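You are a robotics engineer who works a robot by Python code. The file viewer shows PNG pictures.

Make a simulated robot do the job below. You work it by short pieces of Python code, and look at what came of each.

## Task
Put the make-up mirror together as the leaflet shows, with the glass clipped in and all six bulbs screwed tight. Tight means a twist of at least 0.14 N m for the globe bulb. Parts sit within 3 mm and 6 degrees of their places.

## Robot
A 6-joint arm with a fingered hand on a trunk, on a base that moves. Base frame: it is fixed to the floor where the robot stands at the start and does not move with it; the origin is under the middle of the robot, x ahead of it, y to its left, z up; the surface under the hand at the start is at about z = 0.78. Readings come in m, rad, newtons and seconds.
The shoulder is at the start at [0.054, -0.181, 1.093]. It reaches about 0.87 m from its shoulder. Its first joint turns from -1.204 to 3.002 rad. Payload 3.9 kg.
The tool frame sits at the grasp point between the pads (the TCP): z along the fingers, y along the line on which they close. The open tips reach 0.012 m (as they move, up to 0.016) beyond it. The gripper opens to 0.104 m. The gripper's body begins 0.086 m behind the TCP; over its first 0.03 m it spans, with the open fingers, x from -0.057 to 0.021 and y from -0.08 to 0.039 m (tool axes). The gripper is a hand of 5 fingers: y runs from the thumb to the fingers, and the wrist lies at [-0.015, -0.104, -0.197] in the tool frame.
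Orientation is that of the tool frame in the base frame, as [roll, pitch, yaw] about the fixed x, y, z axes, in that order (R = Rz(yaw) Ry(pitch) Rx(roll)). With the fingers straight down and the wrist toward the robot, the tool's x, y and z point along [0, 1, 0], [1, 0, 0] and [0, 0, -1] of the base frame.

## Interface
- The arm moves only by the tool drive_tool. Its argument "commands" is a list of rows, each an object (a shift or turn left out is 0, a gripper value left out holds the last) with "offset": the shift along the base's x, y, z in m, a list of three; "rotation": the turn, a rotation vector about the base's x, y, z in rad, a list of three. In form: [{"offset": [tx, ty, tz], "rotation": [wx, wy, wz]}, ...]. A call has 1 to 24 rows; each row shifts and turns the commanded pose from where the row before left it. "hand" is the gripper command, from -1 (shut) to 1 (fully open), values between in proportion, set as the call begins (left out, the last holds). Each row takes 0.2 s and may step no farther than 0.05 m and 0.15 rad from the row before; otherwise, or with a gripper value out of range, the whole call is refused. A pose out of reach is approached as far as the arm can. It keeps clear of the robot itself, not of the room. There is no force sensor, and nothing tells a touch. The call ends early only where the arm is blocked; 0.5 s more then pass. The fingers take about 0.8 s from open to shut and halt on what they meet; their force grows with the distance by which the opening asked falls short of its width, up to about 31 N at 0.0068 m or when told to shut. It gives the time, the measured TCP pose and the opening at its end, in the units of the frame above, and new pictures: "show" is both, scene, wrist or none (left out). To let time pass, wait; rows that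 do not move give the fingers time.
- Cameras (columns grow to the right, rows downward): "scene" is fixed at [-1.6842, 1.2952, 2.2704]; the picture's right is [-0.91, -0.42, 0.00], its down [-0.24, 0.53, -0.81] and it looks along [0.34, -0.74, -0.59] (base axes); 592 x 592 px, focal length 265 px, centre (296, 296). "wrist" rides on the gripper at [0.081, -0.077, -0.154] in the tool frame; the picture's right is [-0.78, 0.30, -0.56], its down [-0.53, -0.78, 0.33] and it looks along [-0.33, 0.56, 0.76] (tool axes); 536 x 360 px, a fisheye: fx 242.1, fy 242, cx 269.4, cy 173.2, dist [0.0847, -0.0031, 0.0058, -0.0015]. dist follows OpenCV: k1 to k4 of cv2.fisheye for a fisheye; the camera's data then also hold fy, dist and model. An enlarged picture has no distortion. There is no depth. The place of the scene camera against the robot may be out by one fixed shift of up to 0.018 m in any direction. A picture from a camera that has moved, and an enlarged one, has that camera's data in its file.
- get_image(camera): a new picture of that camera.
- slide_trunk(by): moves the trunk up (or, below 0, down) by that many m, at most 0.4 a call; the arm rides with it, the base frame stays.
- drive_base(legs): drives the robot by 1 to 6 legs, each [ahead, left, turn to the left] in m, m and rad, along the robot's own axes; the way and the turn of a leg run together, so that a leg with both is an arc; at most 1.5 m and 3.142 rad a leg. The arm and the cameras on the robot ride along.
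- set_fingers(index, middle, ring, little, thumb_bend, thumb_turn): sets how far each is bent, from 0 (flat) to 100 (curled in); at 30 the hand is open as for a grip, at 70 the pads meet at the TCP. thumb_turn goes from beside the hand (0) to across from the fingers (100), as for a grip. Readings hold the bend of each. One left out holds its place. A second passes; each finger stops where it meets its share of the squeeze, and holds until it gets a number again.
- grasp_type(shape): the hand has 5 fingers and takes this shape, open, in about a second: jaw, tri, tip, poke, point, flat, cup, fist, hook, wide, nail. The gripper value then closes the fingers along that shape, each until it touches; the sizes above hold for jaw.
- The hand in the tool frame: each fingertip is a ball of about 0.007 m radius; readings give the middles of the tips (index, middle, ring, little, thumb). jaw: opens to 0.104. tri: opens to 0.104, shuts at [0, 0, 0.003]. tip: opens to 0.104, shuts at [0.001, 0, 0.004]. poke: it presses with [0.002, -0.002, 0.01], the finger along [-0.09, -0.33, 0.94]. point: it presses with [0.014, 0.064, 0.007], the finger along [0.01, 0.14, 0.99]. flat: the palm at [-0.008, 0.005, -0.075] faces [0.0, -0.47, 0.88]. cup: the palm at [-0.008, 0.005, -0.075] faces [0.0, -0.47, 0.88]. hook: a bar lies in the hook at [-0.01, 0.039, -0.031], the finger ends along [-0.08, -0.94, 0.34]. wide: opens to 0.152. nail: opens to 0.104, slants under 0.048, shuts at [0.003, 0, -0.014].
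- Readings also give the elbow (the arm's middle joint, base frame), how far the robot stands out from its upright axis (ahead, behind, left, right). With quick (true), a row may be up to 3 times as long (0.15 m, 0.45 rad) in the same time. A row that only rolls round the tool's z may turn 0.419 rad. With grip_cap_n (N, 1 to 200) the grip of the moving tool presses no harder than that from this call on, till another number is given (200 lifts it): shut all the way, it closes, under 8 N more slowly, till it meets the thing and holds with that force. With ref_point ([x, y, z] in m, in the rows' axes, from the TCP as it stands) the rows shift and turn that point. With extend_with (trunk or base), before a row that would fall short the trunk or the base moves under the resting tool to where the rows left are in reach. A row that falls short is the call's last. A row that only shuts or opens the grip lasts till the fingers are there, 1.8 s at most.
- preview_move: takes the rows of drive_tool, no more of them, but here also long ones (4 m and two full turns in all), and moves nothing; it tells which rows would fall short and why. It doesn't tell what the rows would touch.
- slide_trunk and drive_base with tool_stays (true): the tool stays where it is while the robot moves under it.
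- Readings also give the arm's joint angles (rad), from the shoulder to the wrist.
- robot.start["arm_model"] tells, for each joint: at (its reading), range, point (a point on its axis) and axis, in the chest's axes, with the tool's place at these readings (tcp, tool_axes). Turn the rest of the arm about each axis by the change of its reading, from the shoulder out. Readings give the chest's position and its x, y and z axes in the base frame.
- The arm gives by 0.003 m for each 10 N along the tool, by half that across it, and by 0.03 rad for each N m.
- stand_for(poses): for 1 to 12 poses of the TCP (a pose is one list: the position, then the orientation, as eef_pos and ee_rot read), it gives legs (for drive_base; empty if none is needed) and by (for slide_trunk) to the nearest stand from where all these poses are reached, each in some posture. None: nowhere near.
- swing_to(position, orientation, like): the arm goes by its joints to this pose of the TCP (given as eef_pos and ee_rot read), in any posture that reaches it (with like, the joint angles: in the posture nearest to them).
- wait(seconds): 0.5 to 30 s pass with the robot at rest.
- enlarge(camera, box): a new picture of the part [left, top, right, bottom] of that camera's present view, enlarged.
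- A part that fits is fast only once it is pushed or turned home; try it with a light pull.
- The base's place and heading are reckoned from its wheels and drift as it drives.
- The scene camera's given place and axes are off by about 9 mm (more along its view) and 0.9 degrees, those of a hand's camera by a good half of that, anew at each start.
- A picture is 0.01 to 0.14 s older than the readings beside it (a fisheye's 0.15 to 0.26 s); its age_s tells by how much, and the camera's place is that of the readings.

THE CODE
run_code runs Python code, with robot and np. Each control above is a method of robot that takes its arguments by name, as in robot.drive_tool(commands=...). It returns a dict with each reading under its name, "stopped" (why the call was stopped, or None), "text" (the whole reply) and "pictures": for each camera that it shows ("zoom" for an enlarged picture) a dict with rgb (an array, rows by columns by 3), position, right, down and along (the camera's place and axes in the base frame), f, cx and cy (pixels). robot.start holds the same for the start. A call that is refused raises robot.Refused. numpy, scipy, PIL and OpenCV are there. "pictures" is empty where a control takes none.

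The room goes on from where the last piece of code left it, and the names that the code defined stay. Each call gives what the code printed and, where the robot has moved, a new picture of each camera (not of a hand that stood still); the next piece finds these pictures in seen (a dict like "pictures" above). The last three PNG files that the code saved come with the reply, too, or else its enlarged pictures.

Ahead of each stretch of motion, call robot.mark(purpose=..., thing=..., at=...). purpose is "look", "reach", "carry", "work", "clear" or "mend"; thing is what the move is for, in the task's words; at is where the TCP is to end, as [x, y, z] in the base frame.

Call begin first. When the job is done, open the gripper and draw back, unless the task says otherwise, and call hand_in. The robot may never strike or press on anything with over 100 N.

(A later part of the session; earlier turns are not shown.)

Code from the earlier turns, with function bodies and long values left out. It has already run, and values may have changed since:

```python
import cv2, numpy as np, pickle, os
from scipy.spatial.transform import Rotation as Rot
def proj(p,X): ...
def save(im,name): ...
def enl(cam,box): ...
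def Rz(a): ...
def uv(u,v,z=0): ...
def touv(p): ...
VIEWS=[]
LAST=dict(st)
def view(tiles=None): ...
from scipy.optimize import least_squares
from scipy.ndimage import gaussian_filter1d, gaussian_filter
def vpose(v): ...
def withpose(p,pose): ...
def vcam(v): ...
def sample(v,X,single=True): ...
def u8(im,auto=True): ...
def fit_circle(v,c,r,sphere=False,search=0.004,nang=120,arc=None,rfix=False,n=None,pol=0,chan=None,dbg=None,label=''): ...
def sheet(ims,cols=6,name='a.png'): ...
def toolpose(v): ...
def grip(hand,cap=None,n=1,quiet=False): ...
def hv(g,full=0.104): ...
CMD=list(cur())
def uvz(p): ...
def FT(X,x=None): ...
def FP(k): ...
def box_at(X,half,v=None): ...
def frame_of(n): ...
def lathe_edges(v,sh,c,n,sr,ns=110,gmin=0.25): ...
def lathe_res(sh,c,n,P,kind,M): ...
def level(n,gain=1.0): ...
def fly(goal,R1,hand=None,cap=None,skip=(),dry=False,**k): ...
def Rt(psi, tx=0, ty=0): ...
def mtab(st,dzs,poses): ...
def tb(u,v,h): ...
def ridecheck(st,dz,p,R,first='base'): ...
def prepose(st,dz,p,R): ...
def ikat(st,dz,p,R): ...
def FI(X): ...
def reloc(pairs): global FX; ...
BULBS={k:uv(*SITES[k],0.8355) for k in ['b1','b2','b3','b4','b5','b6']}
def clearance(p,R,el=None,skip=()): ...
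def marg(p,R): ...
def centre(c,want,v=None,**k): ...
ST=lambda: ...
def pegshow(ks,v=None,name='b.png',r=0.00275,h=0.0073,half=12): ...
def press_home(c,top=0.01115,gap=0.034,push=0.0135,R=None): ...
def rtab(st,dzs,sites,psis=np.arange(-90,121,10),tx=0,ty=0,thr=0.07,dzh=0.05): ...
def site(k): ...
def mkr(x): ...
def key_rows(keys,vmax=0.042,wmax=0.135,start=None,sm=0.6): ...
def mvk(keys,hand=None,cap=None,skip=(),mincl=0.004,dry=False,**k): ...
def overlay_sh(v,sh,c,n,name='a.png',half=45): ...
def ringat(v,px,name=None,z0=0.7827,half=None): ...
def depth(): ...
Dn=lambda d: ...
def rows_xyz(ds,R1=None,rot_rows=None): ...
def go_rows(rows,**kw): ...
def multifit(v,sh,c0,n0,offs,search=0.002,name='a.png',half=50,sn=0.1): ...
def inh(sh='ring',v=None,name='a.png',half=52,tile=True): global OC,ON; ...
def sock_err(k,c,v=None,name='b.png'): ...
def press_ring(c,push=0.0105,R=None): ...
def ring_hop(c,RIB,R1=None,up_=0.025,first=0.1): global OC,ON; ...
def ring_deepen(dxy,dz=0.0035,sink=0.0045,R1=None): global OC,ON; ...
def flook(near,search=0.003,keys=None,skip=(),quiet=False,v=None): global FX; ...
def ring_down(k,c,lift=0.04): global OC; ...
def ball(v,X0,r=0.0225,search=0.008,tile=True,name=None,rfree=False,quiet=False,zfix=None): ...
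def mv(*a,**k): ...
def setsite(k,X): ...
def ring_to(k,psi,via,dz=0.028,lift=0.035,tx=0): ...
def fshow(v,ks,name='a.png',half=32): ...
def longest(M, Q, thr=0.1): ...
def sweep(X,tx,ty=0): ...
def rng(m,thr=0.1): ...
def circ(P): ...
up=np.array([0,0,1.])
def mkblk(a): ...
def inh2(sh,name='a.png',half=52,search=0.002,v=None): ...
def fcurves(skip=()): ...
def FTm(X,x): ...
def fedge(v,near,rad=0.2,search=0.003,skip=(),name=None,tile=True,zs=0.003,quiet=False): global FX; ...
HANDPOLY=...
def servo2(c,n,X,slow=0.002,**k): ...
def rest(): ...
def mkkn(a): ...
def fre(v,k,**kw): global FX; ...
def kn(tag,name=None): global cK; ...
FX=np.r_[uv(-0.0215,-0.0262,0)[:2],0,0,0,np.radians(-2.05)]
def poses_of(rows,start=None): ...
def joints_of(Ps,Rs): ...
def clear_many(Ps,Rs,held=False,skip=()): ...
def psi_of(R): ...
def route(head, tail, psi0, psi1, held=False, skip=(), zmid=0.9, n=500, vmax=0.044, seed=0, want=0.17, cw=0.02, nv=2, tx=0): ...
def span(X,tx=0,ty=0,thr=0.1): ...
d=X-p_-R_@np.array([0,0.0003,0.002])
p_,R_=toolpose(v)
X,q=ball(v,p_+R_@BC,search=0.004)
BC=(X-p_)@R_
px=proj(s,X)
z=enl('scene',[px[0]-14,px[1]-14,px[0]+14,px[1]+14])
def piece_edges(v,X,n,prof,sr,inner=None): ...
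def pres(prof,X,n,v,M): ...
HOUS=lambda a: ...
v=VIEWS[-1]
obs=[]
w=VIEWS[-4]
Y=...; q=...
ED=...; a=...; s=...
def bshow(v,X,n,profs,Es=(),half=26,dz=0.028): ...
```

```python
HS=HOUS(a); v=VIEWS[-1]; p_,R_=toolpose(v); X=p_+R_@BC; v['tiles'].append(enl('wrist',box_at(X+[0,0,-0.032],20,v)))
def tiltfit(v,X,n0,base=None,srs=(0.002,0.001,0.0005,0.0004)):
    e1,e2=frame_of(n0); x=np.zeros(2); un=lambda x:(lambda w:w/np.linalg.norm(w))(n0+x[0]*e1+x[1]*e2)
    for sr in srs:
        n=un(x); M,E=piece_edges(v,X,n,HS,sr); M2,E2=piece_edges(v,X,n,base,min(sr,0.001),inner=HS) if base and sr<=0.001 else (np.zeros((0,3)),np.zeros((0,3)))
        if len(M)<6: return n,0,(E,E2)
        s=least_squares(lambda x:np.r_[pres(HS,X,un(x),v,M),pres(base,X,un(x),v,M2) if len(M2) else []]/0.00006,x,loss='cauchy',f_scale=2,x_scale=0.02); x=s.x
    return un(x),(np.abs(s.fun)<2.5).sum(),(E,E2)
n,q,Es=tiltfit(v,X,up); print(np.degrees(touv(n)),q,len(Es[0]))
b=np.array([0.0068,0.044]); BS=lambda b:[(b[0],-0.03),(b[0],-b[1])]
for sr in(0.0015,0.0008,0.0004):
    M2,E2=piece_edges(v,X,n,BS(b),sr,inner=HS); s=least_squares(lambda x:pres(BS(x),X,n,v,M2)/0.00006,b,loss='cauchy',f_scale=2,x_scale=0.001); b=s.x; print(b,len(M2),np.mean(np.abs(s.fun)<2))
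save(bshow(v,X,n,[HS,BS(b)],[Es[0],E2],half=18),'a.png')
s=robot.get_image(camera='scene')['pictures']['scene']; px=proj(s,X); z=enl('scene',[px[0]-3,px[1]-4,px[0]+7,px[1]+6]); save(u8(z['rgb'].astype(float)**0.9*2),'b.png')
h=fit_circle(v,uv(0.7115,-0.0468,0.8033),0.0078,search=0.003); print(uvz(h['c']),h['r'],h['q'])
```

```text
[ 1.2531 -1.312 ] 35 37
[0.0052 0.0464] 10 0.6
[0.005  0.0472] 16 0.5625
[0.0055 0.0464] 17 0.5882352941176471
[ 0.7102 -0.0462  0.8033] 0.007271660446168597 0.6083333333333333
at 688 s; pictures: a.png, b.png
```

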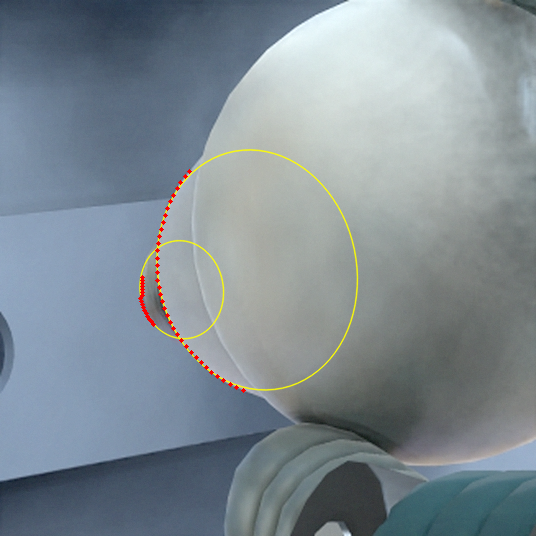

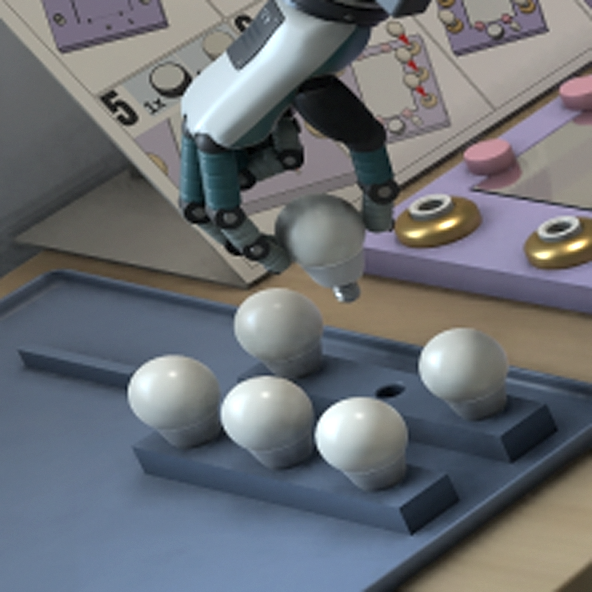

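```python
BS0=[(0.0058,-0.03),(0.0058,-0.0458)]; BN=n@R_; TIP=0.046
def bheld(k=None,name='a.png',rad=0.22,search=0.003):
    global BC,BN
    v=view(); p_,R_=toolpose(v); X,q=ball(v,p_+R_@BC,search=0.004,quiet=True)
    if q<0.4: print('  globe not seen',q); return X,None,0
    BC=(X-p_)@R_; v['tiles'].append(enl('wrist',box_at(X-R_@BN*0.032,20,v))); n,qq,Es=tiltfit(v,X,R_@BN)
    if qq>=12: BN=n@R_
    else: n=R_@BN
    print('  globe',uvz(X).round(4),'q %.2f in tool'%q,(BC*1000).round(1),'lean uv',np.degrees(touv(n)).round(1),qq,'gap',LAST['finger_gap'])
    if k:
        fedge(v,FP(k),rad=rad,skip=('k1','k2',k)+tuple(DONE),search=search); print('  tip to socket',(uvz(X-n*TIP-FP(k))*1000).round(2),'centre',(uvz(X-FP(k))*1000).round(2))
    if name:
        im=bshow(v,X,n,[HS,BS0],Es,half=32,dz=0.03)
        if k:
            z=withpose(enl('wrist',box_at(X-n*0.03,32,v)),vpose(v)); A=np.linspace(0,2*np.pi,80); cv2.polylines(im,[np.round((proj(z,FP(k)+np.c_[np.cos(A),np.sin(A),0*A]*0.0119)-0.5)*16).astype(np.int32)],False,(0,255,0),1,cv2.LINE_AA,4)
        save(im,name)
    return X,n,q
DONE=[]
k='sRm'; R=Rt(82); R=level(R@BN)@R; G=FP(k)+[0,0,TIP+0.012]-R@BC
keys=route([],[(G+[0,0,0.008],R),(G,R,0.007)],52,82,held=True,zmid=0.905,cw=0.02)
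mvk(keys,vmax=0.04); rest(); X,n,q=bheld(k)
```

```text
route n 12 margin 0.33 dq 0.21 clear [49 48 43 38 35 31 28 26 24 23 21 15 13] [([0.717, -0.149, 0.904], 70), ([0.718, -0.281, 0.893], 81)]
  chk n 12 margin 0.33@0 dq 0.21 clear 0.056 b4@1
  t 691.2 tcp [ 0.7059 -0.4298  0.8805] gap 0.0383  defl uvz mm [ 0.2 -0.9  0.7] rot [-0.0028 -0.0039  0.0035]
  globe [ 0.7056 -0.4312  0.8789] q 0.81 in tool [-0.3 -0.6  1.1] lean uv [-3.2 -1.2] 28 gap 0.0383
frame {'sLm': '14/14', 'sRn': '48/48', 'pfr': '2/4', 'pnl': '30/30', 'pnr': '29/30', 'oNLoNR': '29/29', 'oNRoFR': '37/47', 'oFRoFL': '2/2'} shift [-21.4 -28.2  -0.3] rot [-0.14  0.01 -2.01] sd mm [0.03 0.05 0.13]
  tip to socket [ 1.94  1.26 11.86] centre [-0.61  0.3  57.78]
at 692 s; pictures: scene, wrist, a.png
```

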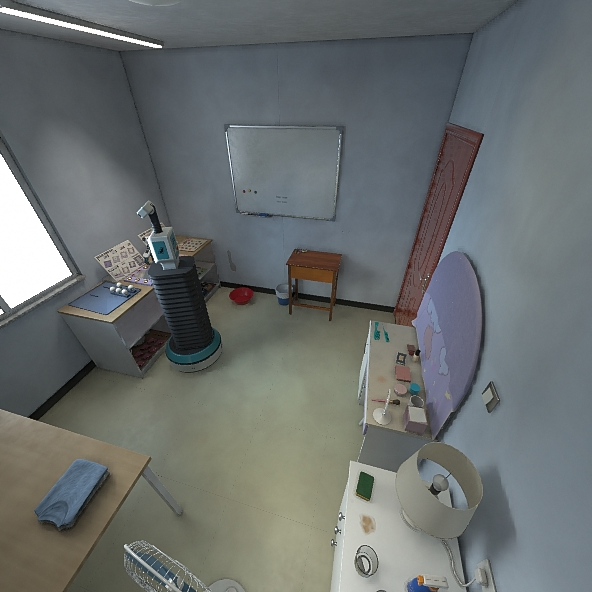

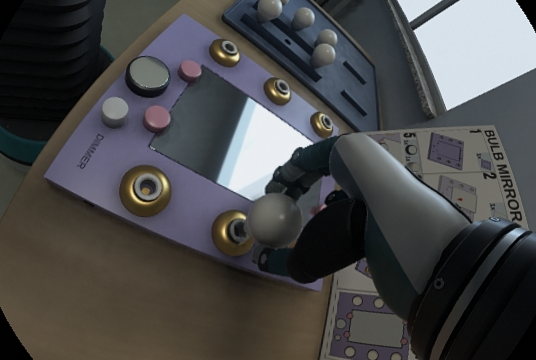

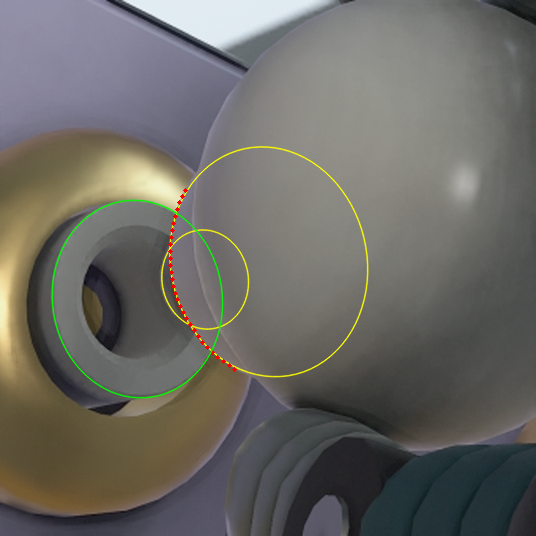

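```python
robot.mark(purpose='work',thing='bulb',at=[float(x) for x in FP(k)+[0,0,0.032]])
dR=level(n); d=FP(k)+[0,0,TIP-0.006]-X
mvk([(CMD[0]+d*[1,1,0.35],dR@CMD[1],0.005),(CMD[0]+d,dR@CMD[1],0.004)],sm=0.35); rest(); X,n,q=bheld(k)
```

```text
chk n 6 margin 0.30@6 dq 0.07 clear 0.171 leaflet@6
  t 693.7 tcp [ 0.7056 -0.4299  0.8615] gap 0.0384  defl uvz mm [-0.6 -0.8 -0.5] rot [0.0015 0.0016 0.0033]
  globe [ 0.7069 -0.4308  0.8611] q 0.68 in tool [-1.2 -0.  -0.2] lean uv [-0.  -0.2] 28 gap 0.0383
frame {'sLm': '14/14', 'sRn': '46/48', 'pnl': '29/30', 'pnr': '30/30', 'oNLoNR': '28/29', 'oNRoFR': '38/47', 'oFRoFL': '4/4'} shift [-20.9 -27.7  -0.2] rot [-0.11 -0.04 -2.06] sd mm [0.03 0.04 0.1 ]
  tip to socket [ 0.4   0.34 -5.97] centre [ 0.37  0.19 40.03]
at 694 s; pictures: scene, wrist, a.png
```

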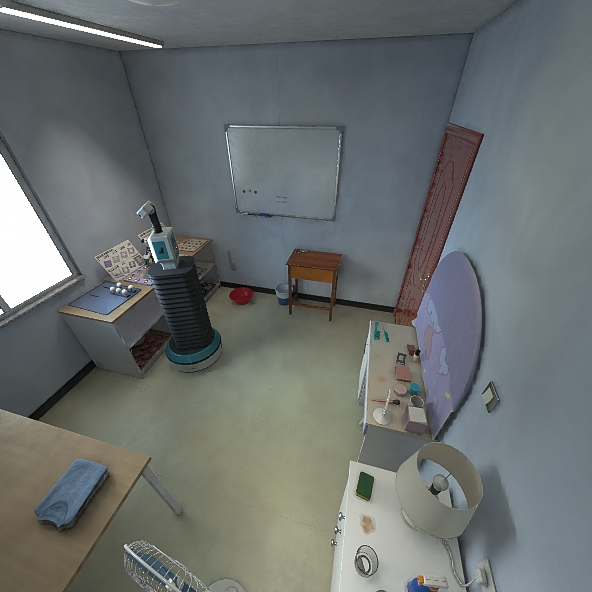

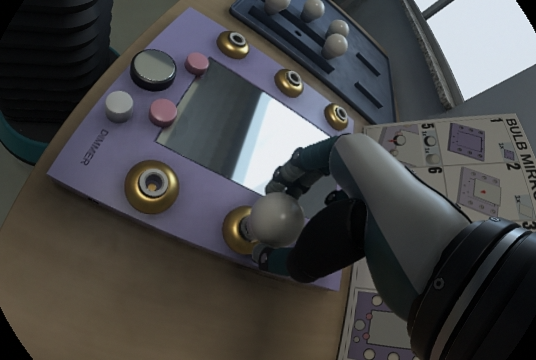

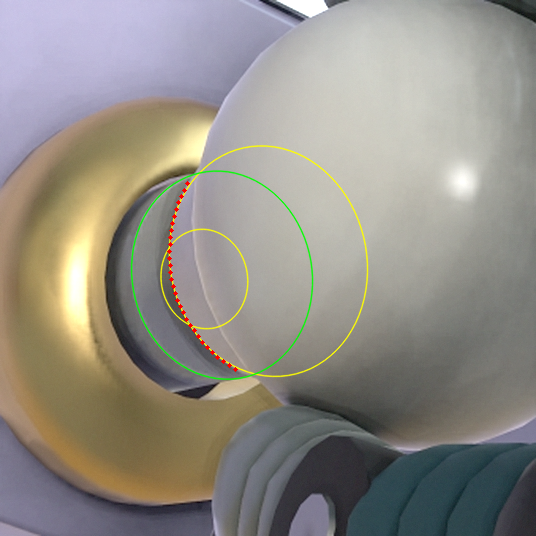

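```python
go_rows(rows_xyz([[0,0,-0.002],[0,0,-0.002],[0,0,0]])); X,n,q=bheld(k); print((np.array(LAST['fingertips'])[[0,1,4]]*1000).round(1).tolist())
X,q=ball(VIEWS[-1],X,search=0.002,name='b.png')
```

```text
chk n 3 margin 0.29@2 dq 0.01 clear 0.169 leaflet@2
  t 695.5 tcp [ 0.7054 -0.4308  0.8557] gap 0.0364  defl uvz mm [-0.9 -1.7 -2.3] rot [0.0015 0.0016 0.0013]
  globe not seen 0.2785714285714286
[[10.2, 24.8, 4.5], [-8.7, 26.6, 3.8], [0.3, -26.1, 3.2]]
  ball [ 0.7046 -0.4308  0.8586] r 0.0225 q 0.27 rms 0.14
at 695 s; pictures: scene, wrist, b.png
```

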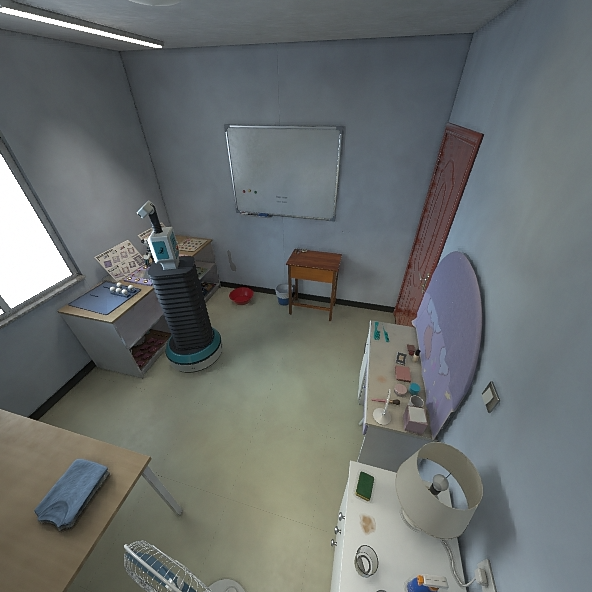

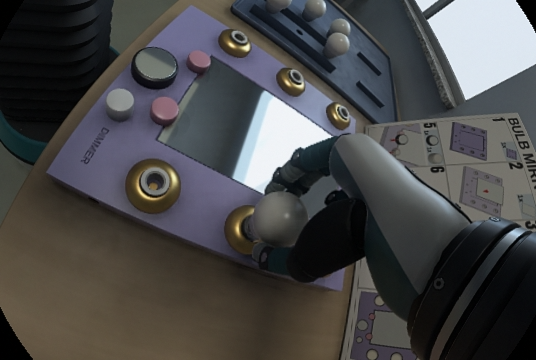

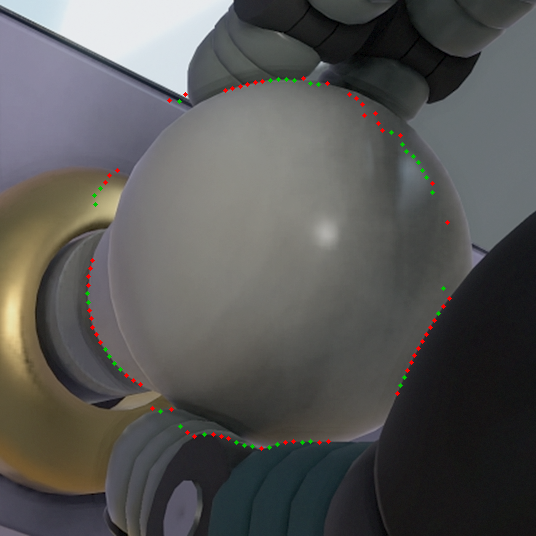

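```python
def ball(v,X0,r=0.0225,search=0.006,tile=True,name=None,quiet=False,axis=None):
    P,Rc=vpose(v); X=np.array(X0,float); L=np.linalg.norm(X-P)
    if tile: v['tiles'].append(enl('wrist',box_at(X,min(175,242*(r+search+0.002)/L*1.1),v)))
    A=np.linspace(0,2*np.pi,150,endpoint=False); cs=np.c_[np.cos(A),np.sin(A)]; st=0.00005; I=np.arange(len(A))
    def polar(X,sr):
        d=X-P; L=np.linalg.norm(d); d/=L; b1=np.cross(d,[0.3,0.9,0.1]); b1/=np.linalg.norm(b1); b2=np.cross(d,b1); D=cs[:,:1]*b1+cs[:,1:]*b2; T=-cs[:,1:]*b1+cs[:,:1]*b2
        rr=r/np.sqrt(1-(r/L)**2); o=np.arange(-sr-0.0008,sr+0.0008,st); Q=X+D[:,None]*(rr+o)[None,:,None]
        im=sum(sample(v,Q+T[:,None]*w) for w in(-0.0002,0.0002))/2; im=np.sqrt(np.maximum(im,0))*16; return d,L,b1,b2,rr,o,Q,np.linalg.norm(gaussian_filter1d(im,2.5,axis=1,order=1),axis=2)
    d,L,b1,b2,rr,o,Q,g=polar(X,search+0.0008); gn=np.minimum(g/(np.median(g,axis=1,keepdims=True)*4+0.25),1); ds=np.arange(-search,search+1e-9,0.0002); dx,dy=[a.ravel() for a in np.meshgrid(ds,ds)]; ok=np.hypot(dx,dy)<=search; dx,dy=dx[ok],dy[ok]; best=(-1,)
    bb=dx[:,None]*cs[:,0]+dy[:,None]*cs[:,1]
    for dr in np.arange(-0.0009,0.00091,0.00015):
        ii=np.clip(np.round((bb+np.sqrt((rr+dr)**2-(dx**2+dy**2)[:,None]+bb**2)-rr-o[0])/st).astype(int),0,len(o)-1); sc=gn[I,ii].mean(1); j=sc.argmax()
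        if sc[j]>best[0]: best=(sc[j],dx[j],dy[j],dr)
    X=P+(X+best[1]*b1+best[2]*b2-P)*rr/(rr+best[3])
    for sr in(0.0004,0.0003):
        d,L,b1,b2,rr,o,Q,g=polar(X,sr); j=15+g[:,15:-15].argmax(1); ok=(g[I,j]>0.2)&(j>15)&(j<len(o)-16); den=np.minimum(g[I,j-1]-2*g[I,j]+g[I,j+1],-1e-9)
        E=(Q[I,j]+(Q[I,j+1]-Q[I,j])*(0.5*(g[I,j-1]-g[I,j+1])/den)[:,None])[ok]; W=E-P; W/=np.linalg.norm(W,axis=1,keepdims=True)
        if ok.sum()<15: print('  ball: too few edges'); return X,0
        s=least_squares(lambda x:(np.linalg.norm(np.cross(W,x-P),axis=1)-r)/0.00006,X,loss='cauchy',f_scale=1.5,x_scale=0.001); X=s.x
    inl=np.abs(s.fun)<2.5; q=inl.sum()/len(A); v['bres']=(E,s.fun*0.06,inl)
    if name:
        z=withpose(v['tiles'][-1],vpose(v)); im=u8(z['rgb'].astype(float)**0.7*5.5)
        for Y,i in zip(E,inl): cv2.circle(im,tuple(int(a) for a in proj(z,Y)),2,(0,200,0) if i else (255,0,0),-1)
        save(im,name)
    if not quiet: print('  ball',uvz(X).round(4),'q %.2f rms %.2f'%(q,np.std(s.fun[inl])*0.06))
    return X,q
v=VIEWS[-1]; p_,R_=toolpose(v); X,q=ball(v,p_+R_@BC,name='b.png'); BC=(X-p_)@R_
w=VIEWS[-2]; p2,R2=toolpose(w); X2,q=ball(w,p2+R2@np.array([0,0,0]),tile=False); print(((X2-p2)@R2*1000).round(1))
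X,n,q=bheld(k)
```

```text
ball [ 0.7068 -0.4308  0.8608] q 0.62 rms 0.06
  ball [ 0.7071 -0.4307  0.8607] q 0.67 rms 0.06
[-1.3  0.1  0.2]
  globe [ 0.7066 -0.431   0.8611] q 0.71 in tool [-2.   0.3 -3.6] lean uv [-0.1 -0.1] 28 gap 0.0364
frame {'sLm': '14/14', 'sRn': '47/48', 'pnl': '30/30', 'pnr': '30/30', 'oNLoNR': '28/29', 'oNRoFR': '43/47', 'oFRoFL': '4/4'} shift [-21.5 -28.1   0.5] rot [-0.08 -0.03 -2.04] sd mm [0.03 0.04 0.1 ]
  tip to socket [ 0.64  0.47 -6.6 ] centre [ 0.58  0.41 39.4 ]
at 695 s; pictures: b.png, a.png
```

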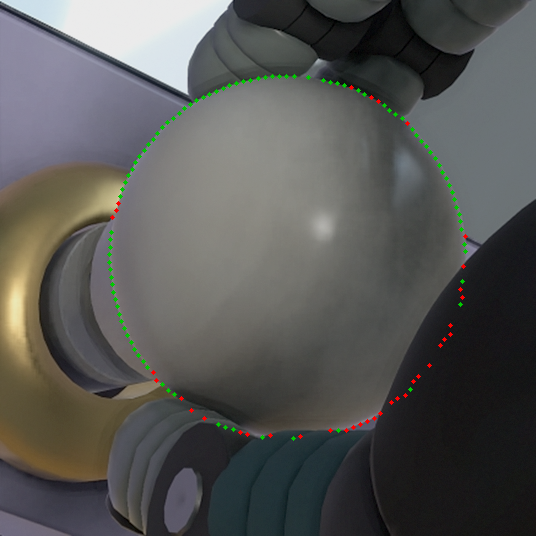

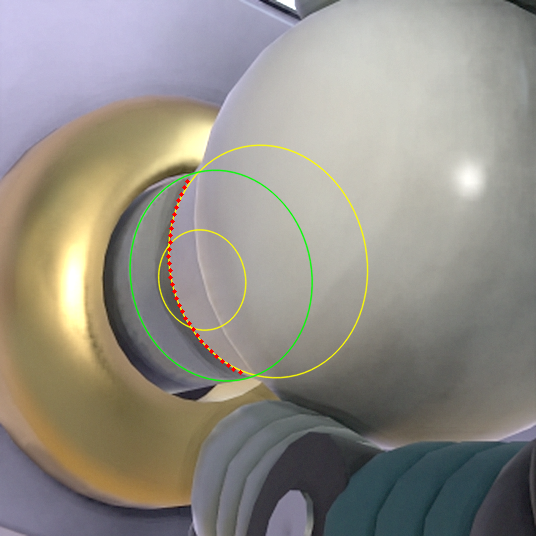

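```python
def turn_rows(deg,axis_tool,step=0.145,dz=0.0,ramp=True):
    # rotation about the vertical through the point axis_tool (tool frame) of the commanded pose
    a=np.radians(abs(deg)); n=int(np.ceil(a/step+(0.9 if ramp else 0))); w=np.ones(n)
    if ramp and n>2: w[0]=w[-1]=0.55
    w*=np.radians(deg)/w.sum(); r=-(CMD[1]@axis_tool)*[1,1,0]; rows=[]
    for t in w:
        r2=Rz(t)@r; rows.append(dict(offset=[float(x) for x in r2-r+[0,0,dz*t/w.sum()]],rotation=[0.,0.,float(t)])); r=r2
    return rows
def tips(): return (np.array(LAST['fingertips'])[[0,1,4]]*1000).round(1).tolist()
print(psi_of(CMD[1]),np.degrees(touv(CMD[1][:,2])))
go_rows(turn_rows(-100,BC*[0.7,1,1],dz=-0.0003)+rows_xyz([[0,0,0]])); X,n,q=bheld(k,search=0.004); print(tips())
```

```text
82.05907668134313 [-1.271  -1.9561]
  chk n 14 margin 0.29@0 dq 0.31 clear 0.164 leaflet@12
  t 698.5 tcp [ 0.7062 -0.4295  0.8572] gap 0.0354  defl uvz mm [-1.7 -2.1 -0.5] rot [-0.0035 -0.0002  0.0005]
  globe [ 0.7059 -0.4326  0.8596] q 0.73 in tool [-1.8  0.6 -2.2] lean uv [ 0.1 -0. ] 30 gap 0.0354
frame {'sLm': '2/8', 'sRf': '48/48', 'sRn': '16/48', 'pfl': '8/30', 'pfr': '11/30', 'pnl': '10/21', 'pnr': '6/12', 'oNRoFR': '23/40', 'oFRoFL': '9/39'} shift [-21.8 -32.1  -1.6] rot [-0.16 -0.14 -2.  ] sd mm [0.05 0.04 0.07]
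  tip to socket [ 0.08  2.87 -6.15] centre [ 0.16  2.85 39.85]
[[10.2, 24.8, 4.5], [-8.7, 26.6, 3.8], [-0.4, -27.8, 3.5]]
at 698 s; pictures: scene, wrist, a.png
```

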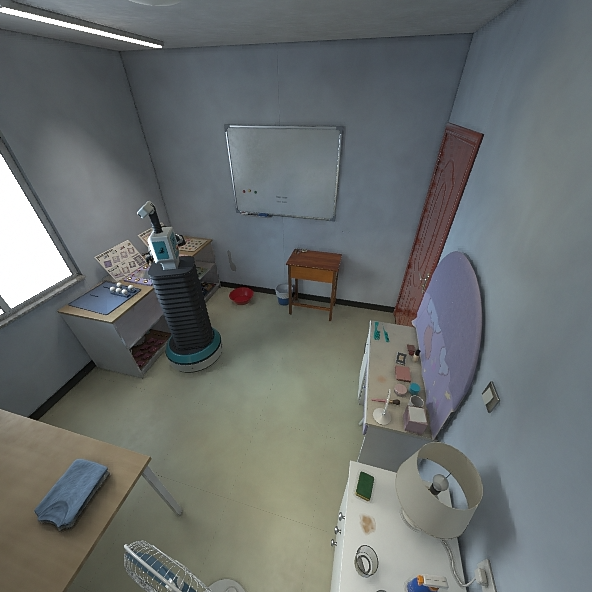

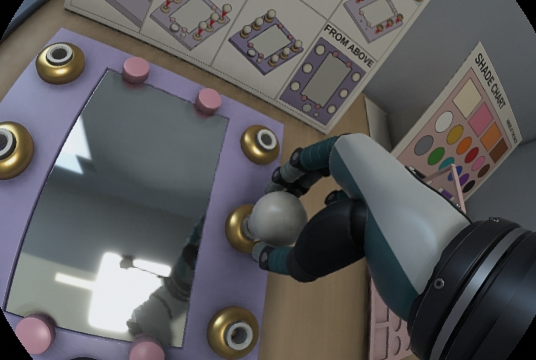

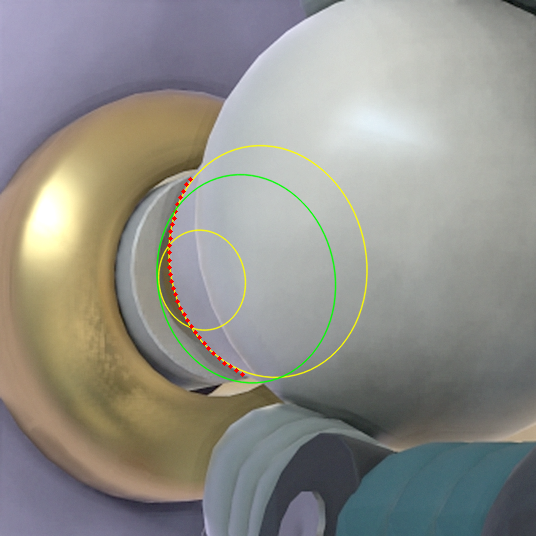

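```python
def fyaw(v,near,rad=0.22,yr=4.0,tr=0.003):
    # coarse search over a turn about the vertical through near, and a shift, in the plain picture
    global FX
    cv=vcam(v); X0,T0,Nm=fcurves(('k1','k2')+tuple(DONE)); X=FTm(X0,FX); px=proj(cv,X); ok=(np.linalg.norm(X-near,axis=1)<rad)&(px[:,0]>8)&(px[:,0]<528)&(px[:,1]>8)&(px[:,1]<352)
    ok&=np.array([cv2.pointPolygonTest(HANDPOLY,(float(a),float(b)),False)<0 for a,b in px])&(np.hypot(*(px-[274,220]).T)>34); X=X[ok]; T=T0[ok]@Rot.from_rotvec(FX[3:]).as_matrix().T
    im=np.sqrt(v['cam']['rgb'].astype(float))*16; from scipy.ndimage import gaussian_filter,map_coordinates
    gx=gaussian_filter(im,(0.8,0.8,0),order=(0,1,0)); gy=gaussian_filter(im,(0.8,0.8,0),order=(1,0,0)); t=proj(cv,X+T*0.0005)-proj(cv,X); t/=np.linalg.norm(t,axis=1,keepdims=True); best=(-1,)
    ds=np.arange(-tr,tr+1e-9,0.001); DD=np.array([(a,b,c) for a in ds for b in ds for c in(-0.0015,0,0.0015)])
    for a in np.radians(np.arange(-yr,yr+0.01,0.33)):
        p=proj(cv,((X-near)@Rz(a).T+near)[None]+DD[:,None]); co=[p[...,1]-0.5,p[...,0]-0.5]
        g=np.sqrt(sum((map_coordinates(gx[...,c],co,order=1)*t[:,1]-map_coordinates(gy[...,c],co,order=1)*t[:,0])**2 for c in range(3))); sc=np.minimum(g,12).mean(1); j=sc.argmax()
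        if sc[j]>best[0]: best=(sc[j],a,DD[j])
    Q=FI(near); FX=FX+np.r_[0,0,0,0,0,best[1]]; FX=FX+np.r_[near+best[2]-FT(Q),0,0,0]; return np.degrees(best[1]),best[2]
def hgt(v,X,k):
    P=vpose(v)[0]; w=X-P; w/=np.linalg.norm(w); ax=Rot.from_rotvec(FX[3:]).as_matrix()[:,2]; s=np.linalg.lstsq(np.c_[ax,-w],P-FP(k),rcond=None)[0]; return s[0]
FXg=np.r_[uv(-0.0215,-0.0280,0)[:2],0,0,0,np.radians(-2.04)]; FX=FXg.copy(); v=VIEWS[-1]
print(fyaw(v,FP(k))); fedge(v,FP(k),rad=0.22,skip=('k1','k2'),search=0.0012,zs=0.0018,tile=False,name='b.png'); print((uvz(X-FP(k))*1000).round(2),'height',hgt(v,X,k))
w=VIEWS[-2]; F_=FX.copy(); FX=FXg.copy(); fedge(w,FP(k),rad=0.22,skip=('k1','k2'),search=0.002,tile=False); X2,q=ball(w,uv(0.7066,-0.431,0.8611),tile=False,search=0.002); print('before',hgt(w,X2,k)); FX=F_
```

```text
(np.float64(-2.0199999999999996), array([ 0.    , -0.001 , -0.0015]))
frame {'sLm': '13/13', 'sRf': '48/48', 'sRm': '24/48', 'sRn': '48/48', 'pfl': '13/30', 'pfr': '10/30', 'pnl': '27/30', 'pnr': '13/14', 'oNRoFR': '25/37', 'oFRoFL': '35/39'} shift [-18.3 -28.7  -0.6] rot [ 0.05 -0.15 -3.93] sd mm [0.03 0.03 0.05]
[ 0.48 -0.76 39.22] height 0.04044583291872175
frame {'sLm': '14/14', 'sRm': '27/48', 'sRn': '47/48', 'pnl': '30/30', 'pnr': '30/30', 'oNLoNR': '28/29', 'oNRoFR': '43/47', 'oFRoFL': '4/4'} shift [-21.5 -28.    0.5] rot [-0.05 -0.03 -2.04] sd mm [0.03 0.04 0.09]
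  ball [ 0.7066 -0.4309  0.861 ] q 0.69 rms 0.07
before 0.04046400182847995
at 698 s; pictures: b.png
```

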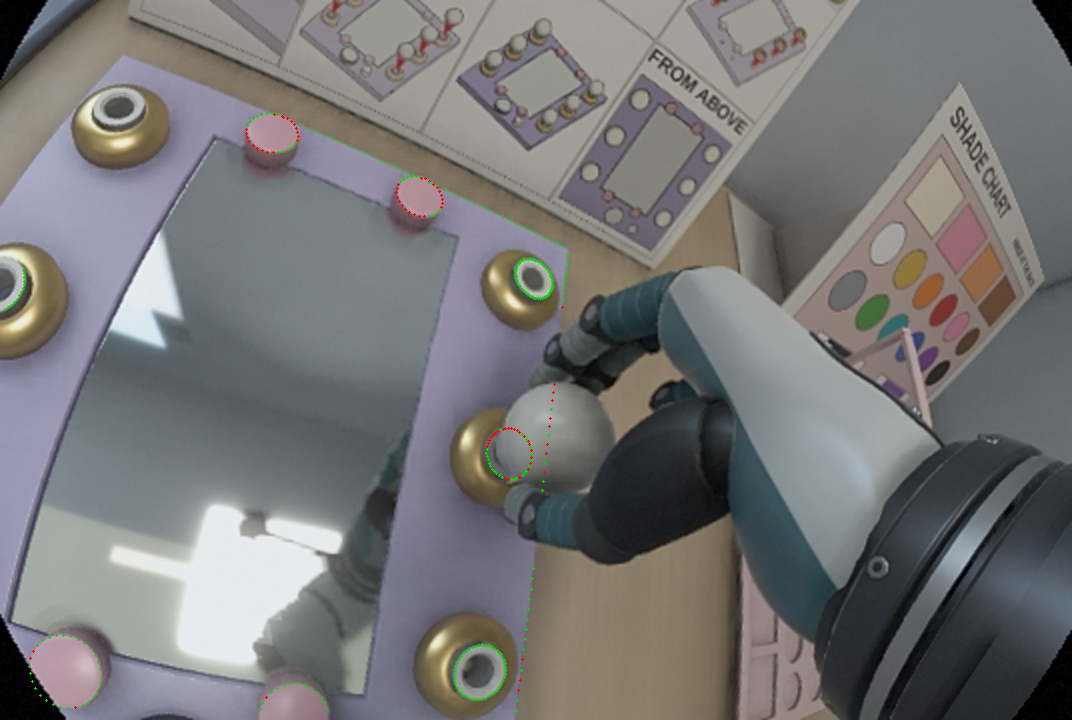

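```python
FX=FXg.copy()
def bsock(k,name='a.png',wait=True,show=True):
    global BC,BN,HG
    if wait: rest()
    v=view(); p_,R_=toolpose(v); X,q=ball(v,p_+R_@BC,search=0.005,quiet=True); BC=(X-p_)@R_
    ya=fyaw(v,FP(k),yr=2.0); fedge(v,FP(k),rad=0.22,skip=('k1','k2')+tuple(DONE),search=0.0012,zs=0.0018,quiet=True)
    v['tiles'].append(enl('wrist',box_at(X-up*0.032,20,v))); n,qq,Es=tiltfit(v,X,up); HG=hgt(v,X,k)
    print('  t',LAST['time'],'psi %.0f height %.2f'%(psi_of(R_),HG*1000),'centre',(uvz(X-FP(k))*1000).round(1),'q %.2f in tool'%q,(BC*1000).round(1),'lean',np.degrees(touv(n)).round(1),'| frame',(uvz(FX[:3])*1000).round(1),np.degrees(FX[5]).round(2),'\n    tips',tips(),'gap',LAST['finger_gap'])
    if name: save(u8(enl('wrist',box_at(X-up*0.012,48,v))['rgb'].astype(float)**0.7*5.5),name)
    return X,n,q
X,n,q=bsock(k)
```

```text
t 699.0 psi -18 height 40.42 centre [ 0.8 -1.2 38.4] q 0.54 in tool [-2.   0.9 -1.4] lean [ 0.5 -0.2] | frame [-22.4 -28.2  -0.8] -1.95 
    tips [[10.2, 24.8, 4.5], [-8.7, 26.6, 3.8], [-0.4, -27.8, 3.5]] gap 0.0354
at 699 s; pictures: scene, wrist, a.png
```

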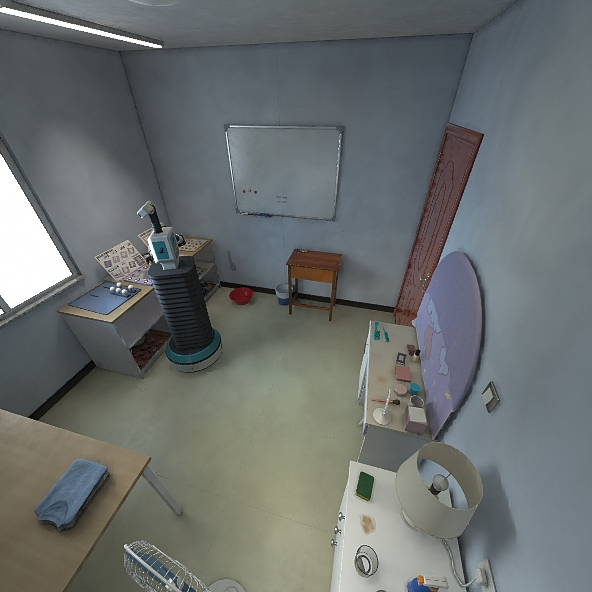

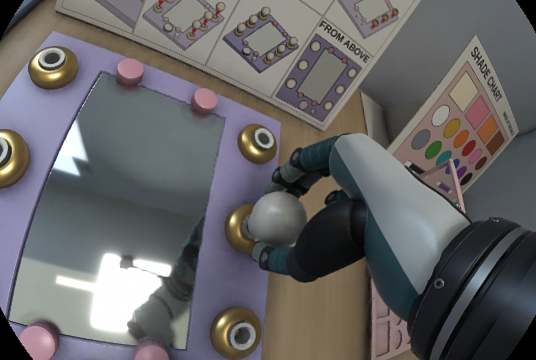

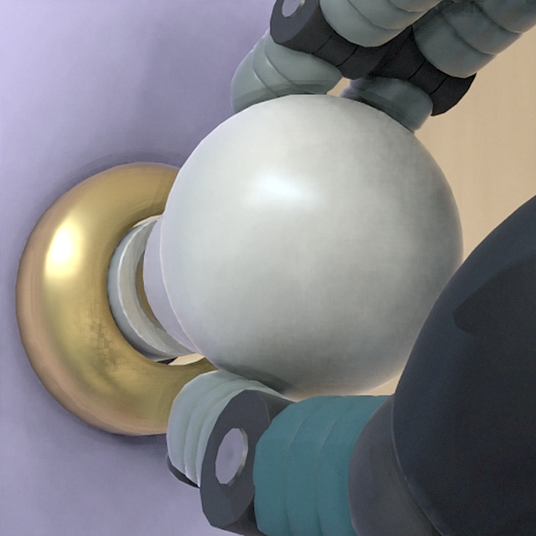

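```python
v=VIEWS[-1]; p_,R_=toolpose(v); Xa=FP(k)+[0,0,0.0400]; R=Rt(psi_of(CMD[1])); d=Xa-R@np.array([-0.0003,0,0.0035])-p_; print(uvz(d))
grip(hv(0.052),quiet=True); mv([CMD[0]+d],R,vmax=0.006)
grip(hv(0.037),15,n=3,quiet=True); BC=np.array([0,0,0.003]); X,n,q=bsock(k,wait=False,name='b.png')
go_rows(turn_rows(-115,BC*[1,1,0]*0,dz=-0.002)); X,n,q=bsock(k)
```

```text
[-0.0004 -0.0007  0.0064]
  chk n 2 margin 0.54@2 dq 0.04 clear 0.164 leaflet@0
  t 701.6 tcp [ 0.7072 -0.4297  0.8648] gap 0.0522  defl uvz mm [-0.2 -1.6  0.7] rot [0.0011 0.0003 0.0008]
  t 703.3 psi -18 height 40.36 centre [ 0.6 -0.7 39.2] q 0.83 in tool [-1.1 -0.   3.5] lean [0.2 0. ] | frame [-21.7 -28.4   0.9] -2.01 
    tips [[9.3, 25.1, 4.7], [-8.7, 26.2, 3.6], [0.7, -27.2, 3.2]] gap 0.0387
  chk n 15 margin 0.14@15 dq 0.12 clear 0.136 leaflet@15
  t 706.8 tcp [ 0.7069 -0.4293  0.8631] gap 0.0376  defl uvz mm [-0.5 -1.2  1. ] rot [-0.0005  0.0032 -0.004 ]
  t 707.3 psi -133 height 39.41 centre [-0.9  0.  38.3] q 0.83 in tool [-0.4  0.6  3. ] lean [-0.1  0. ] | frame [-21.  -28.4   0.5] -1.99 
    tips [[9.3, 25.1, 4.7], [-8.7, 26.2, 3.6], [0.1, -26.9, 3.0]] gap 0.0385
at 707 s; pictures: scene, wrist, b.png, a.png
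```

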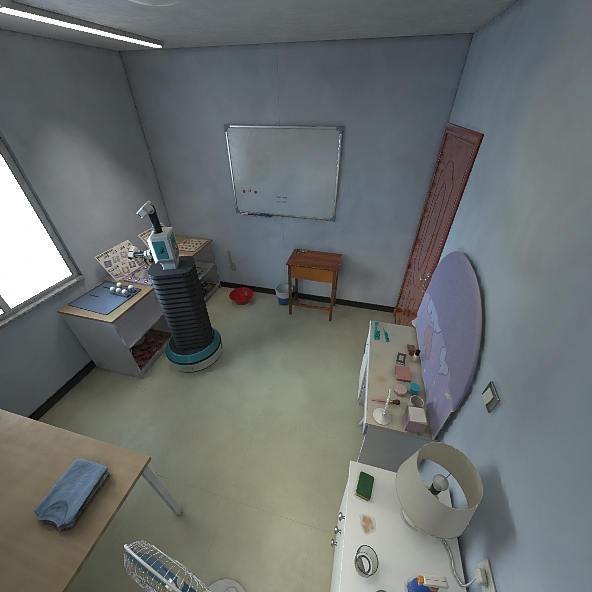

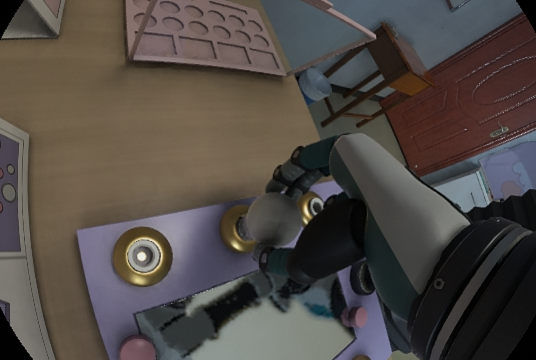

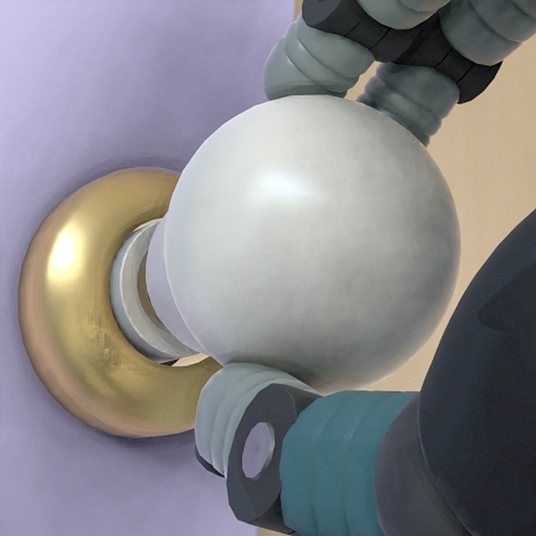

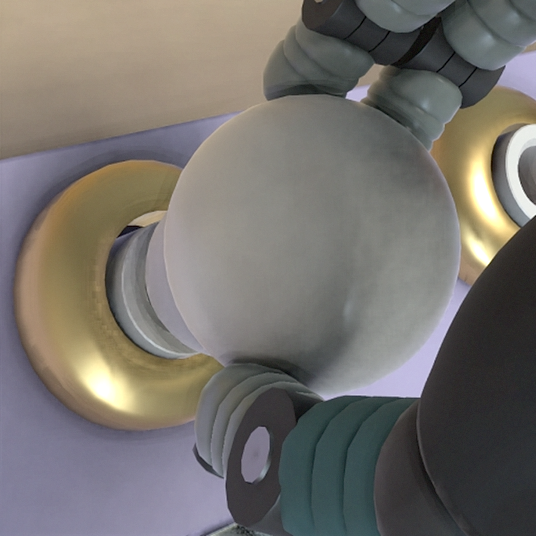

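```python
def roll_rows(deg,vq=0.33,wmax=0.36,start=None):
    p,R=start or CMD; a=np.radians(np.linspace(0,deg,120)); Rs=Rot.from_euler('z',a[:,None]).as_matrix()@R; q,m,el=joints_of(np.tile(p,(len(a),1)),Rs)
    if m.min()<0.03: raise RuntimeError('roll out of reach %.2f'%m.min())
    ds=gaussian_filter1d(np.maximum(np.abs(np.diff(q,axis=0)).max(1)/vq,np.abs(np.diff(a))/wmax),4,mode='nearest'); S=np.r_[0,np.cumsum(ds)]; n=int(np.ceil(S[-1]+0.9)); w=np.ones(n); w[0]=w[-1]=0.55; t=np.interp(np.r_[0,np.cumsum(w)]/w.sum()*S[-1],S,a)
    ax=-R[:,2]; return [dict(offset=[0.,0.,0.],rotation=[float(x) for x in ax*d]) for d in np.diff(t)]
Z=lambda d=(0,0,0):[dict(offset=[float(x) for x in d],rotation=[0.,0.,0.])]
rows=Z()+roll_rows(218)+Z([0,0,0.0]); print([round(r['rotation'][2],2) for r in rows]); print(robot.preview_move(commands=rows)['text'])
```

```text
[0.0, 0.19, 0.34, 0.34, 0.34, 0.34, 0.34, 0.31, 0.22, 0.17, 0.14, 0.14, 0.15, 0.18, 0.23, 0.26, 0.14, 0.0]
every row is in reach
fingertips at the last pose, as now bent (base frame): [[0.763, -0.265, 0.858], [0.781, -0.263, 0.859], [0.8, -0.292, 0.926], [0.811, -0.293, 0.932], [0.777, -0.316, 0.86]]
at 707 s; pictures: scene, wrist
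```

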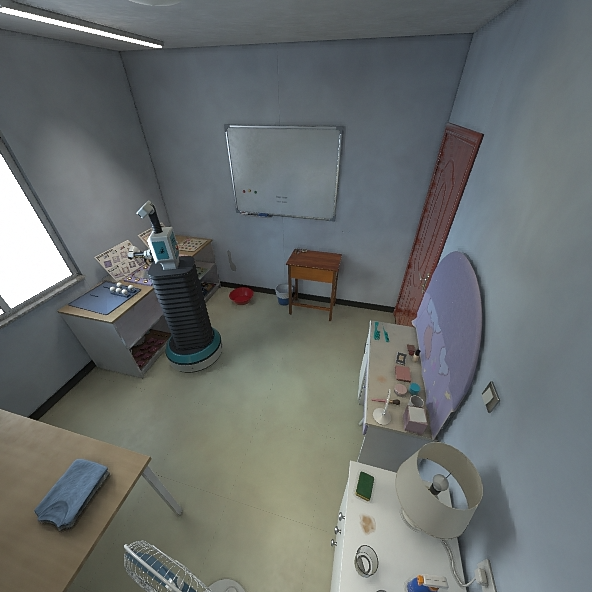

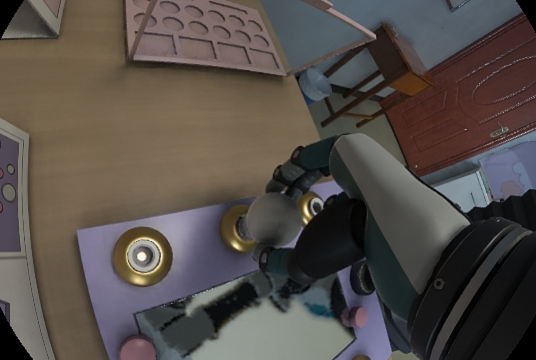

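```python
go_rows(Z()+roll_rows(218),hand=hv(0.062)); X,n,q=bsock(k)
```

```text
chk n 17 margin 0.14@0 dq 0.33 clear 0.137 leaflet@0
  t 712.6 tcp [ 0.7051 -0.431   0.8622] gap 0.0628  defl uvz mm [-2.3 -2.9  0.1] rot [-0.0016  0.0001  0.0023]
  t 713.1 psi 85 height 39.31 centre [ 0.6  0.5 38.3] q 0.85 in tool [-1.  -0.4  3.1] lean [ 0. -0.] | frame [-21.4 -25.6  -0.1] -2.11 
    tips [[9.5, 38.5, 4.3], [-8.5, 37.2, 4.6], [0.3, -38.6, 3.2]] gap 0.0628
at 713 s; pictures: scene, wrist, a.png
```

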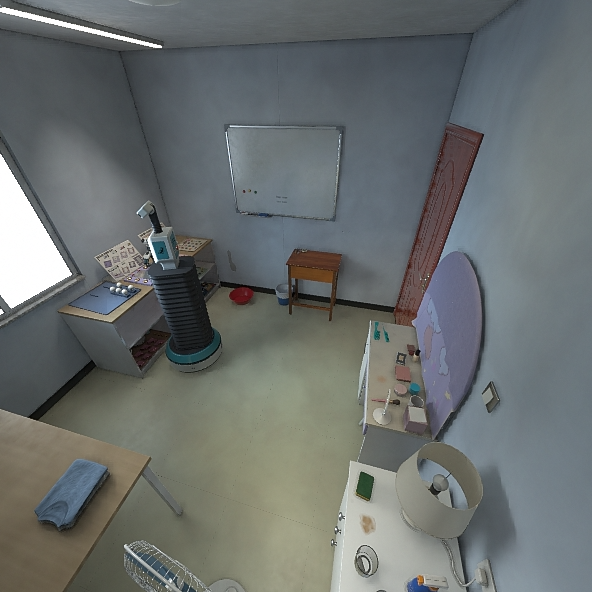

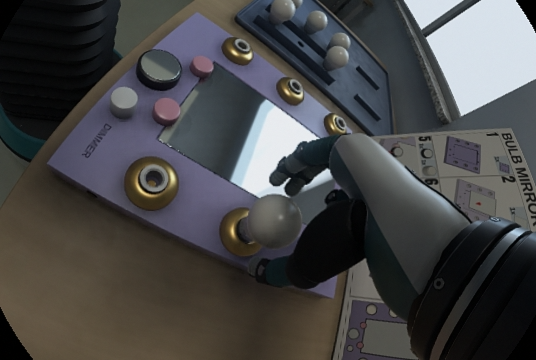

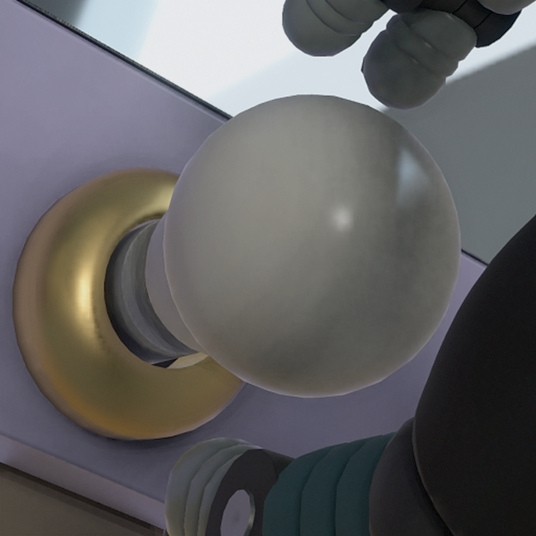

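```python
go_rows(Z()+Z([0,0,-0.001])+roll_rows(-218,vq=0.3,wmax=0.3),hand=hv(0.037),grip_cap_n=10); X,n,q=bsock(k)
```

```text
chk n 20 margin 0.15@20 dq 0.30 clear 0.136 leaflet@20
  t 718.0 tcp [ 0.7067 -0.4286  0.8616] gap 0.0381  defl uvz mm [-0.7 -0.5  0.5] rot [-0.0019  0.0018 -0.008 ]
  t 718.5 psi -133 height 37.73 centre [-0.9 -0.  36.5] q 0.81 in tool [-0.2  0.2  3.4] lean [-0.1 -0.1] | frame [-22.3 -26.7   0.1] -2.12 
    tips [[9.4, 25.4, 3.6], [-9.0, 25.1, 2.8], [0.8, -26.4, 3.0]] gap 0.0382
at 719 s; pictures: scene, wrist, a.png
```

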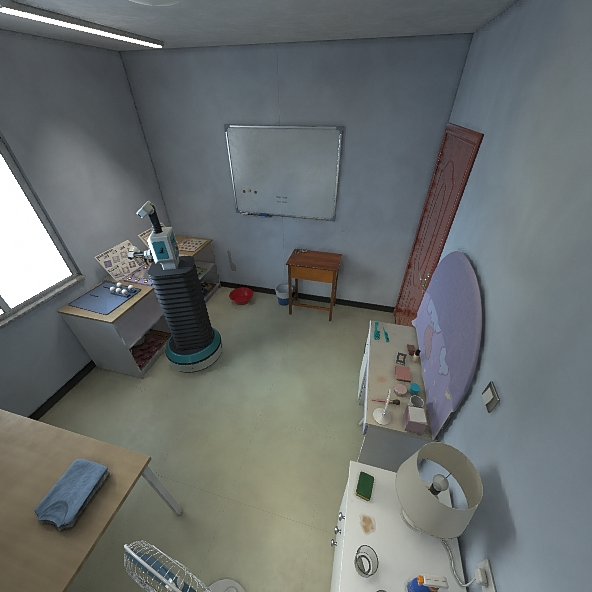

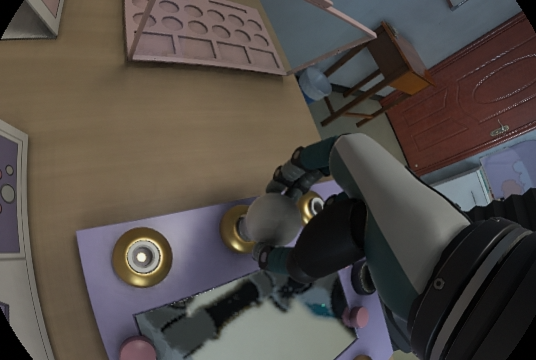

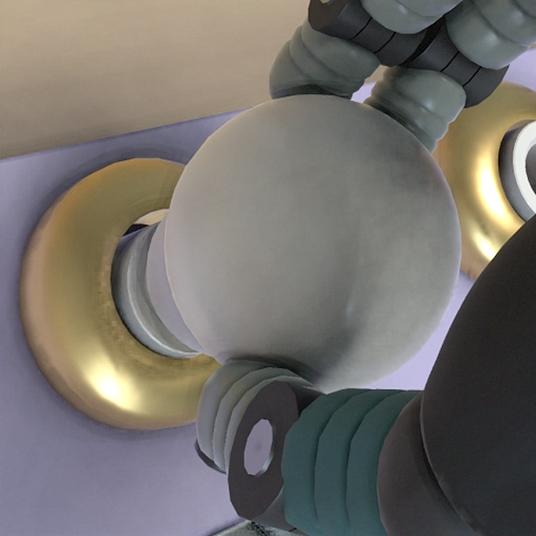

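```python
PITCH=0.002822
def stroke(k,deg,cap=10,gap=0.037,opn=0.060,fix=True):
    h0=HG; p_,R_=toolpose(VIEWS[-1]); dz=float(np.clip(-(BC[2]-0.0030),-0.003,0.002))*(1 if fix else 0)
    go_rows(Z()+roll_rows(deg,vq=0.35,wmax=0.4)+Z([0,0,dz]),hand=hv(opn))
    go_rows(Z()+Z([0,0,-PITCH*deg/360*0.6])+roll_rows(-deg,vq=0.32,wmax=0.34),hand=hv(gap),grip_cap_n=cap); X,n,q=bsock(k)
    print('  advance %.2f of %.2f mm'%((h0-HG)*1000,PITCH*deg/360*1000)); return (h0-HG)/(PITCH*deg/360)
stroke(k,218)
```

```text
chk n 17 margin 0.15@0 dq 0.35 clear 0.135 leaflet@0
  t 723.2 tcp [ 0.7062 -0.4286  0.8606] gap 0.0598  defl uvz mm [-1.2 -0.5 -0.1] rot [-0.0029 -0.0038  0.0013]
  chk n 18 margin 0.16@18 dq 0.33 clear 0.135 leaflet@18
  t 728.3 tcp [ 0.7049 -0.4288  0.8601] gap 0.0378  defl uvz mm [-2.5 -0.7  0.5] rot [ 0.0015  0.0068 -0.008 ]
  t 728.9 psi -133 height 36.08 centre [-1.   0.  34.8] q 0.80 in tool [0.2 0.1 4.2] lean [-0.1 -0.1] | frame [-21.8 -27.8   0.2] -2.01 
    tips [[8.7, 25.5, 3.6], [-9.7, 26.6, 3.9], [1.1, -27.5, 3.7]] gap 0.0368
  advance 1.66 of 1.71 mm
at 729 s; pictures: scene, wrist, a.png
```

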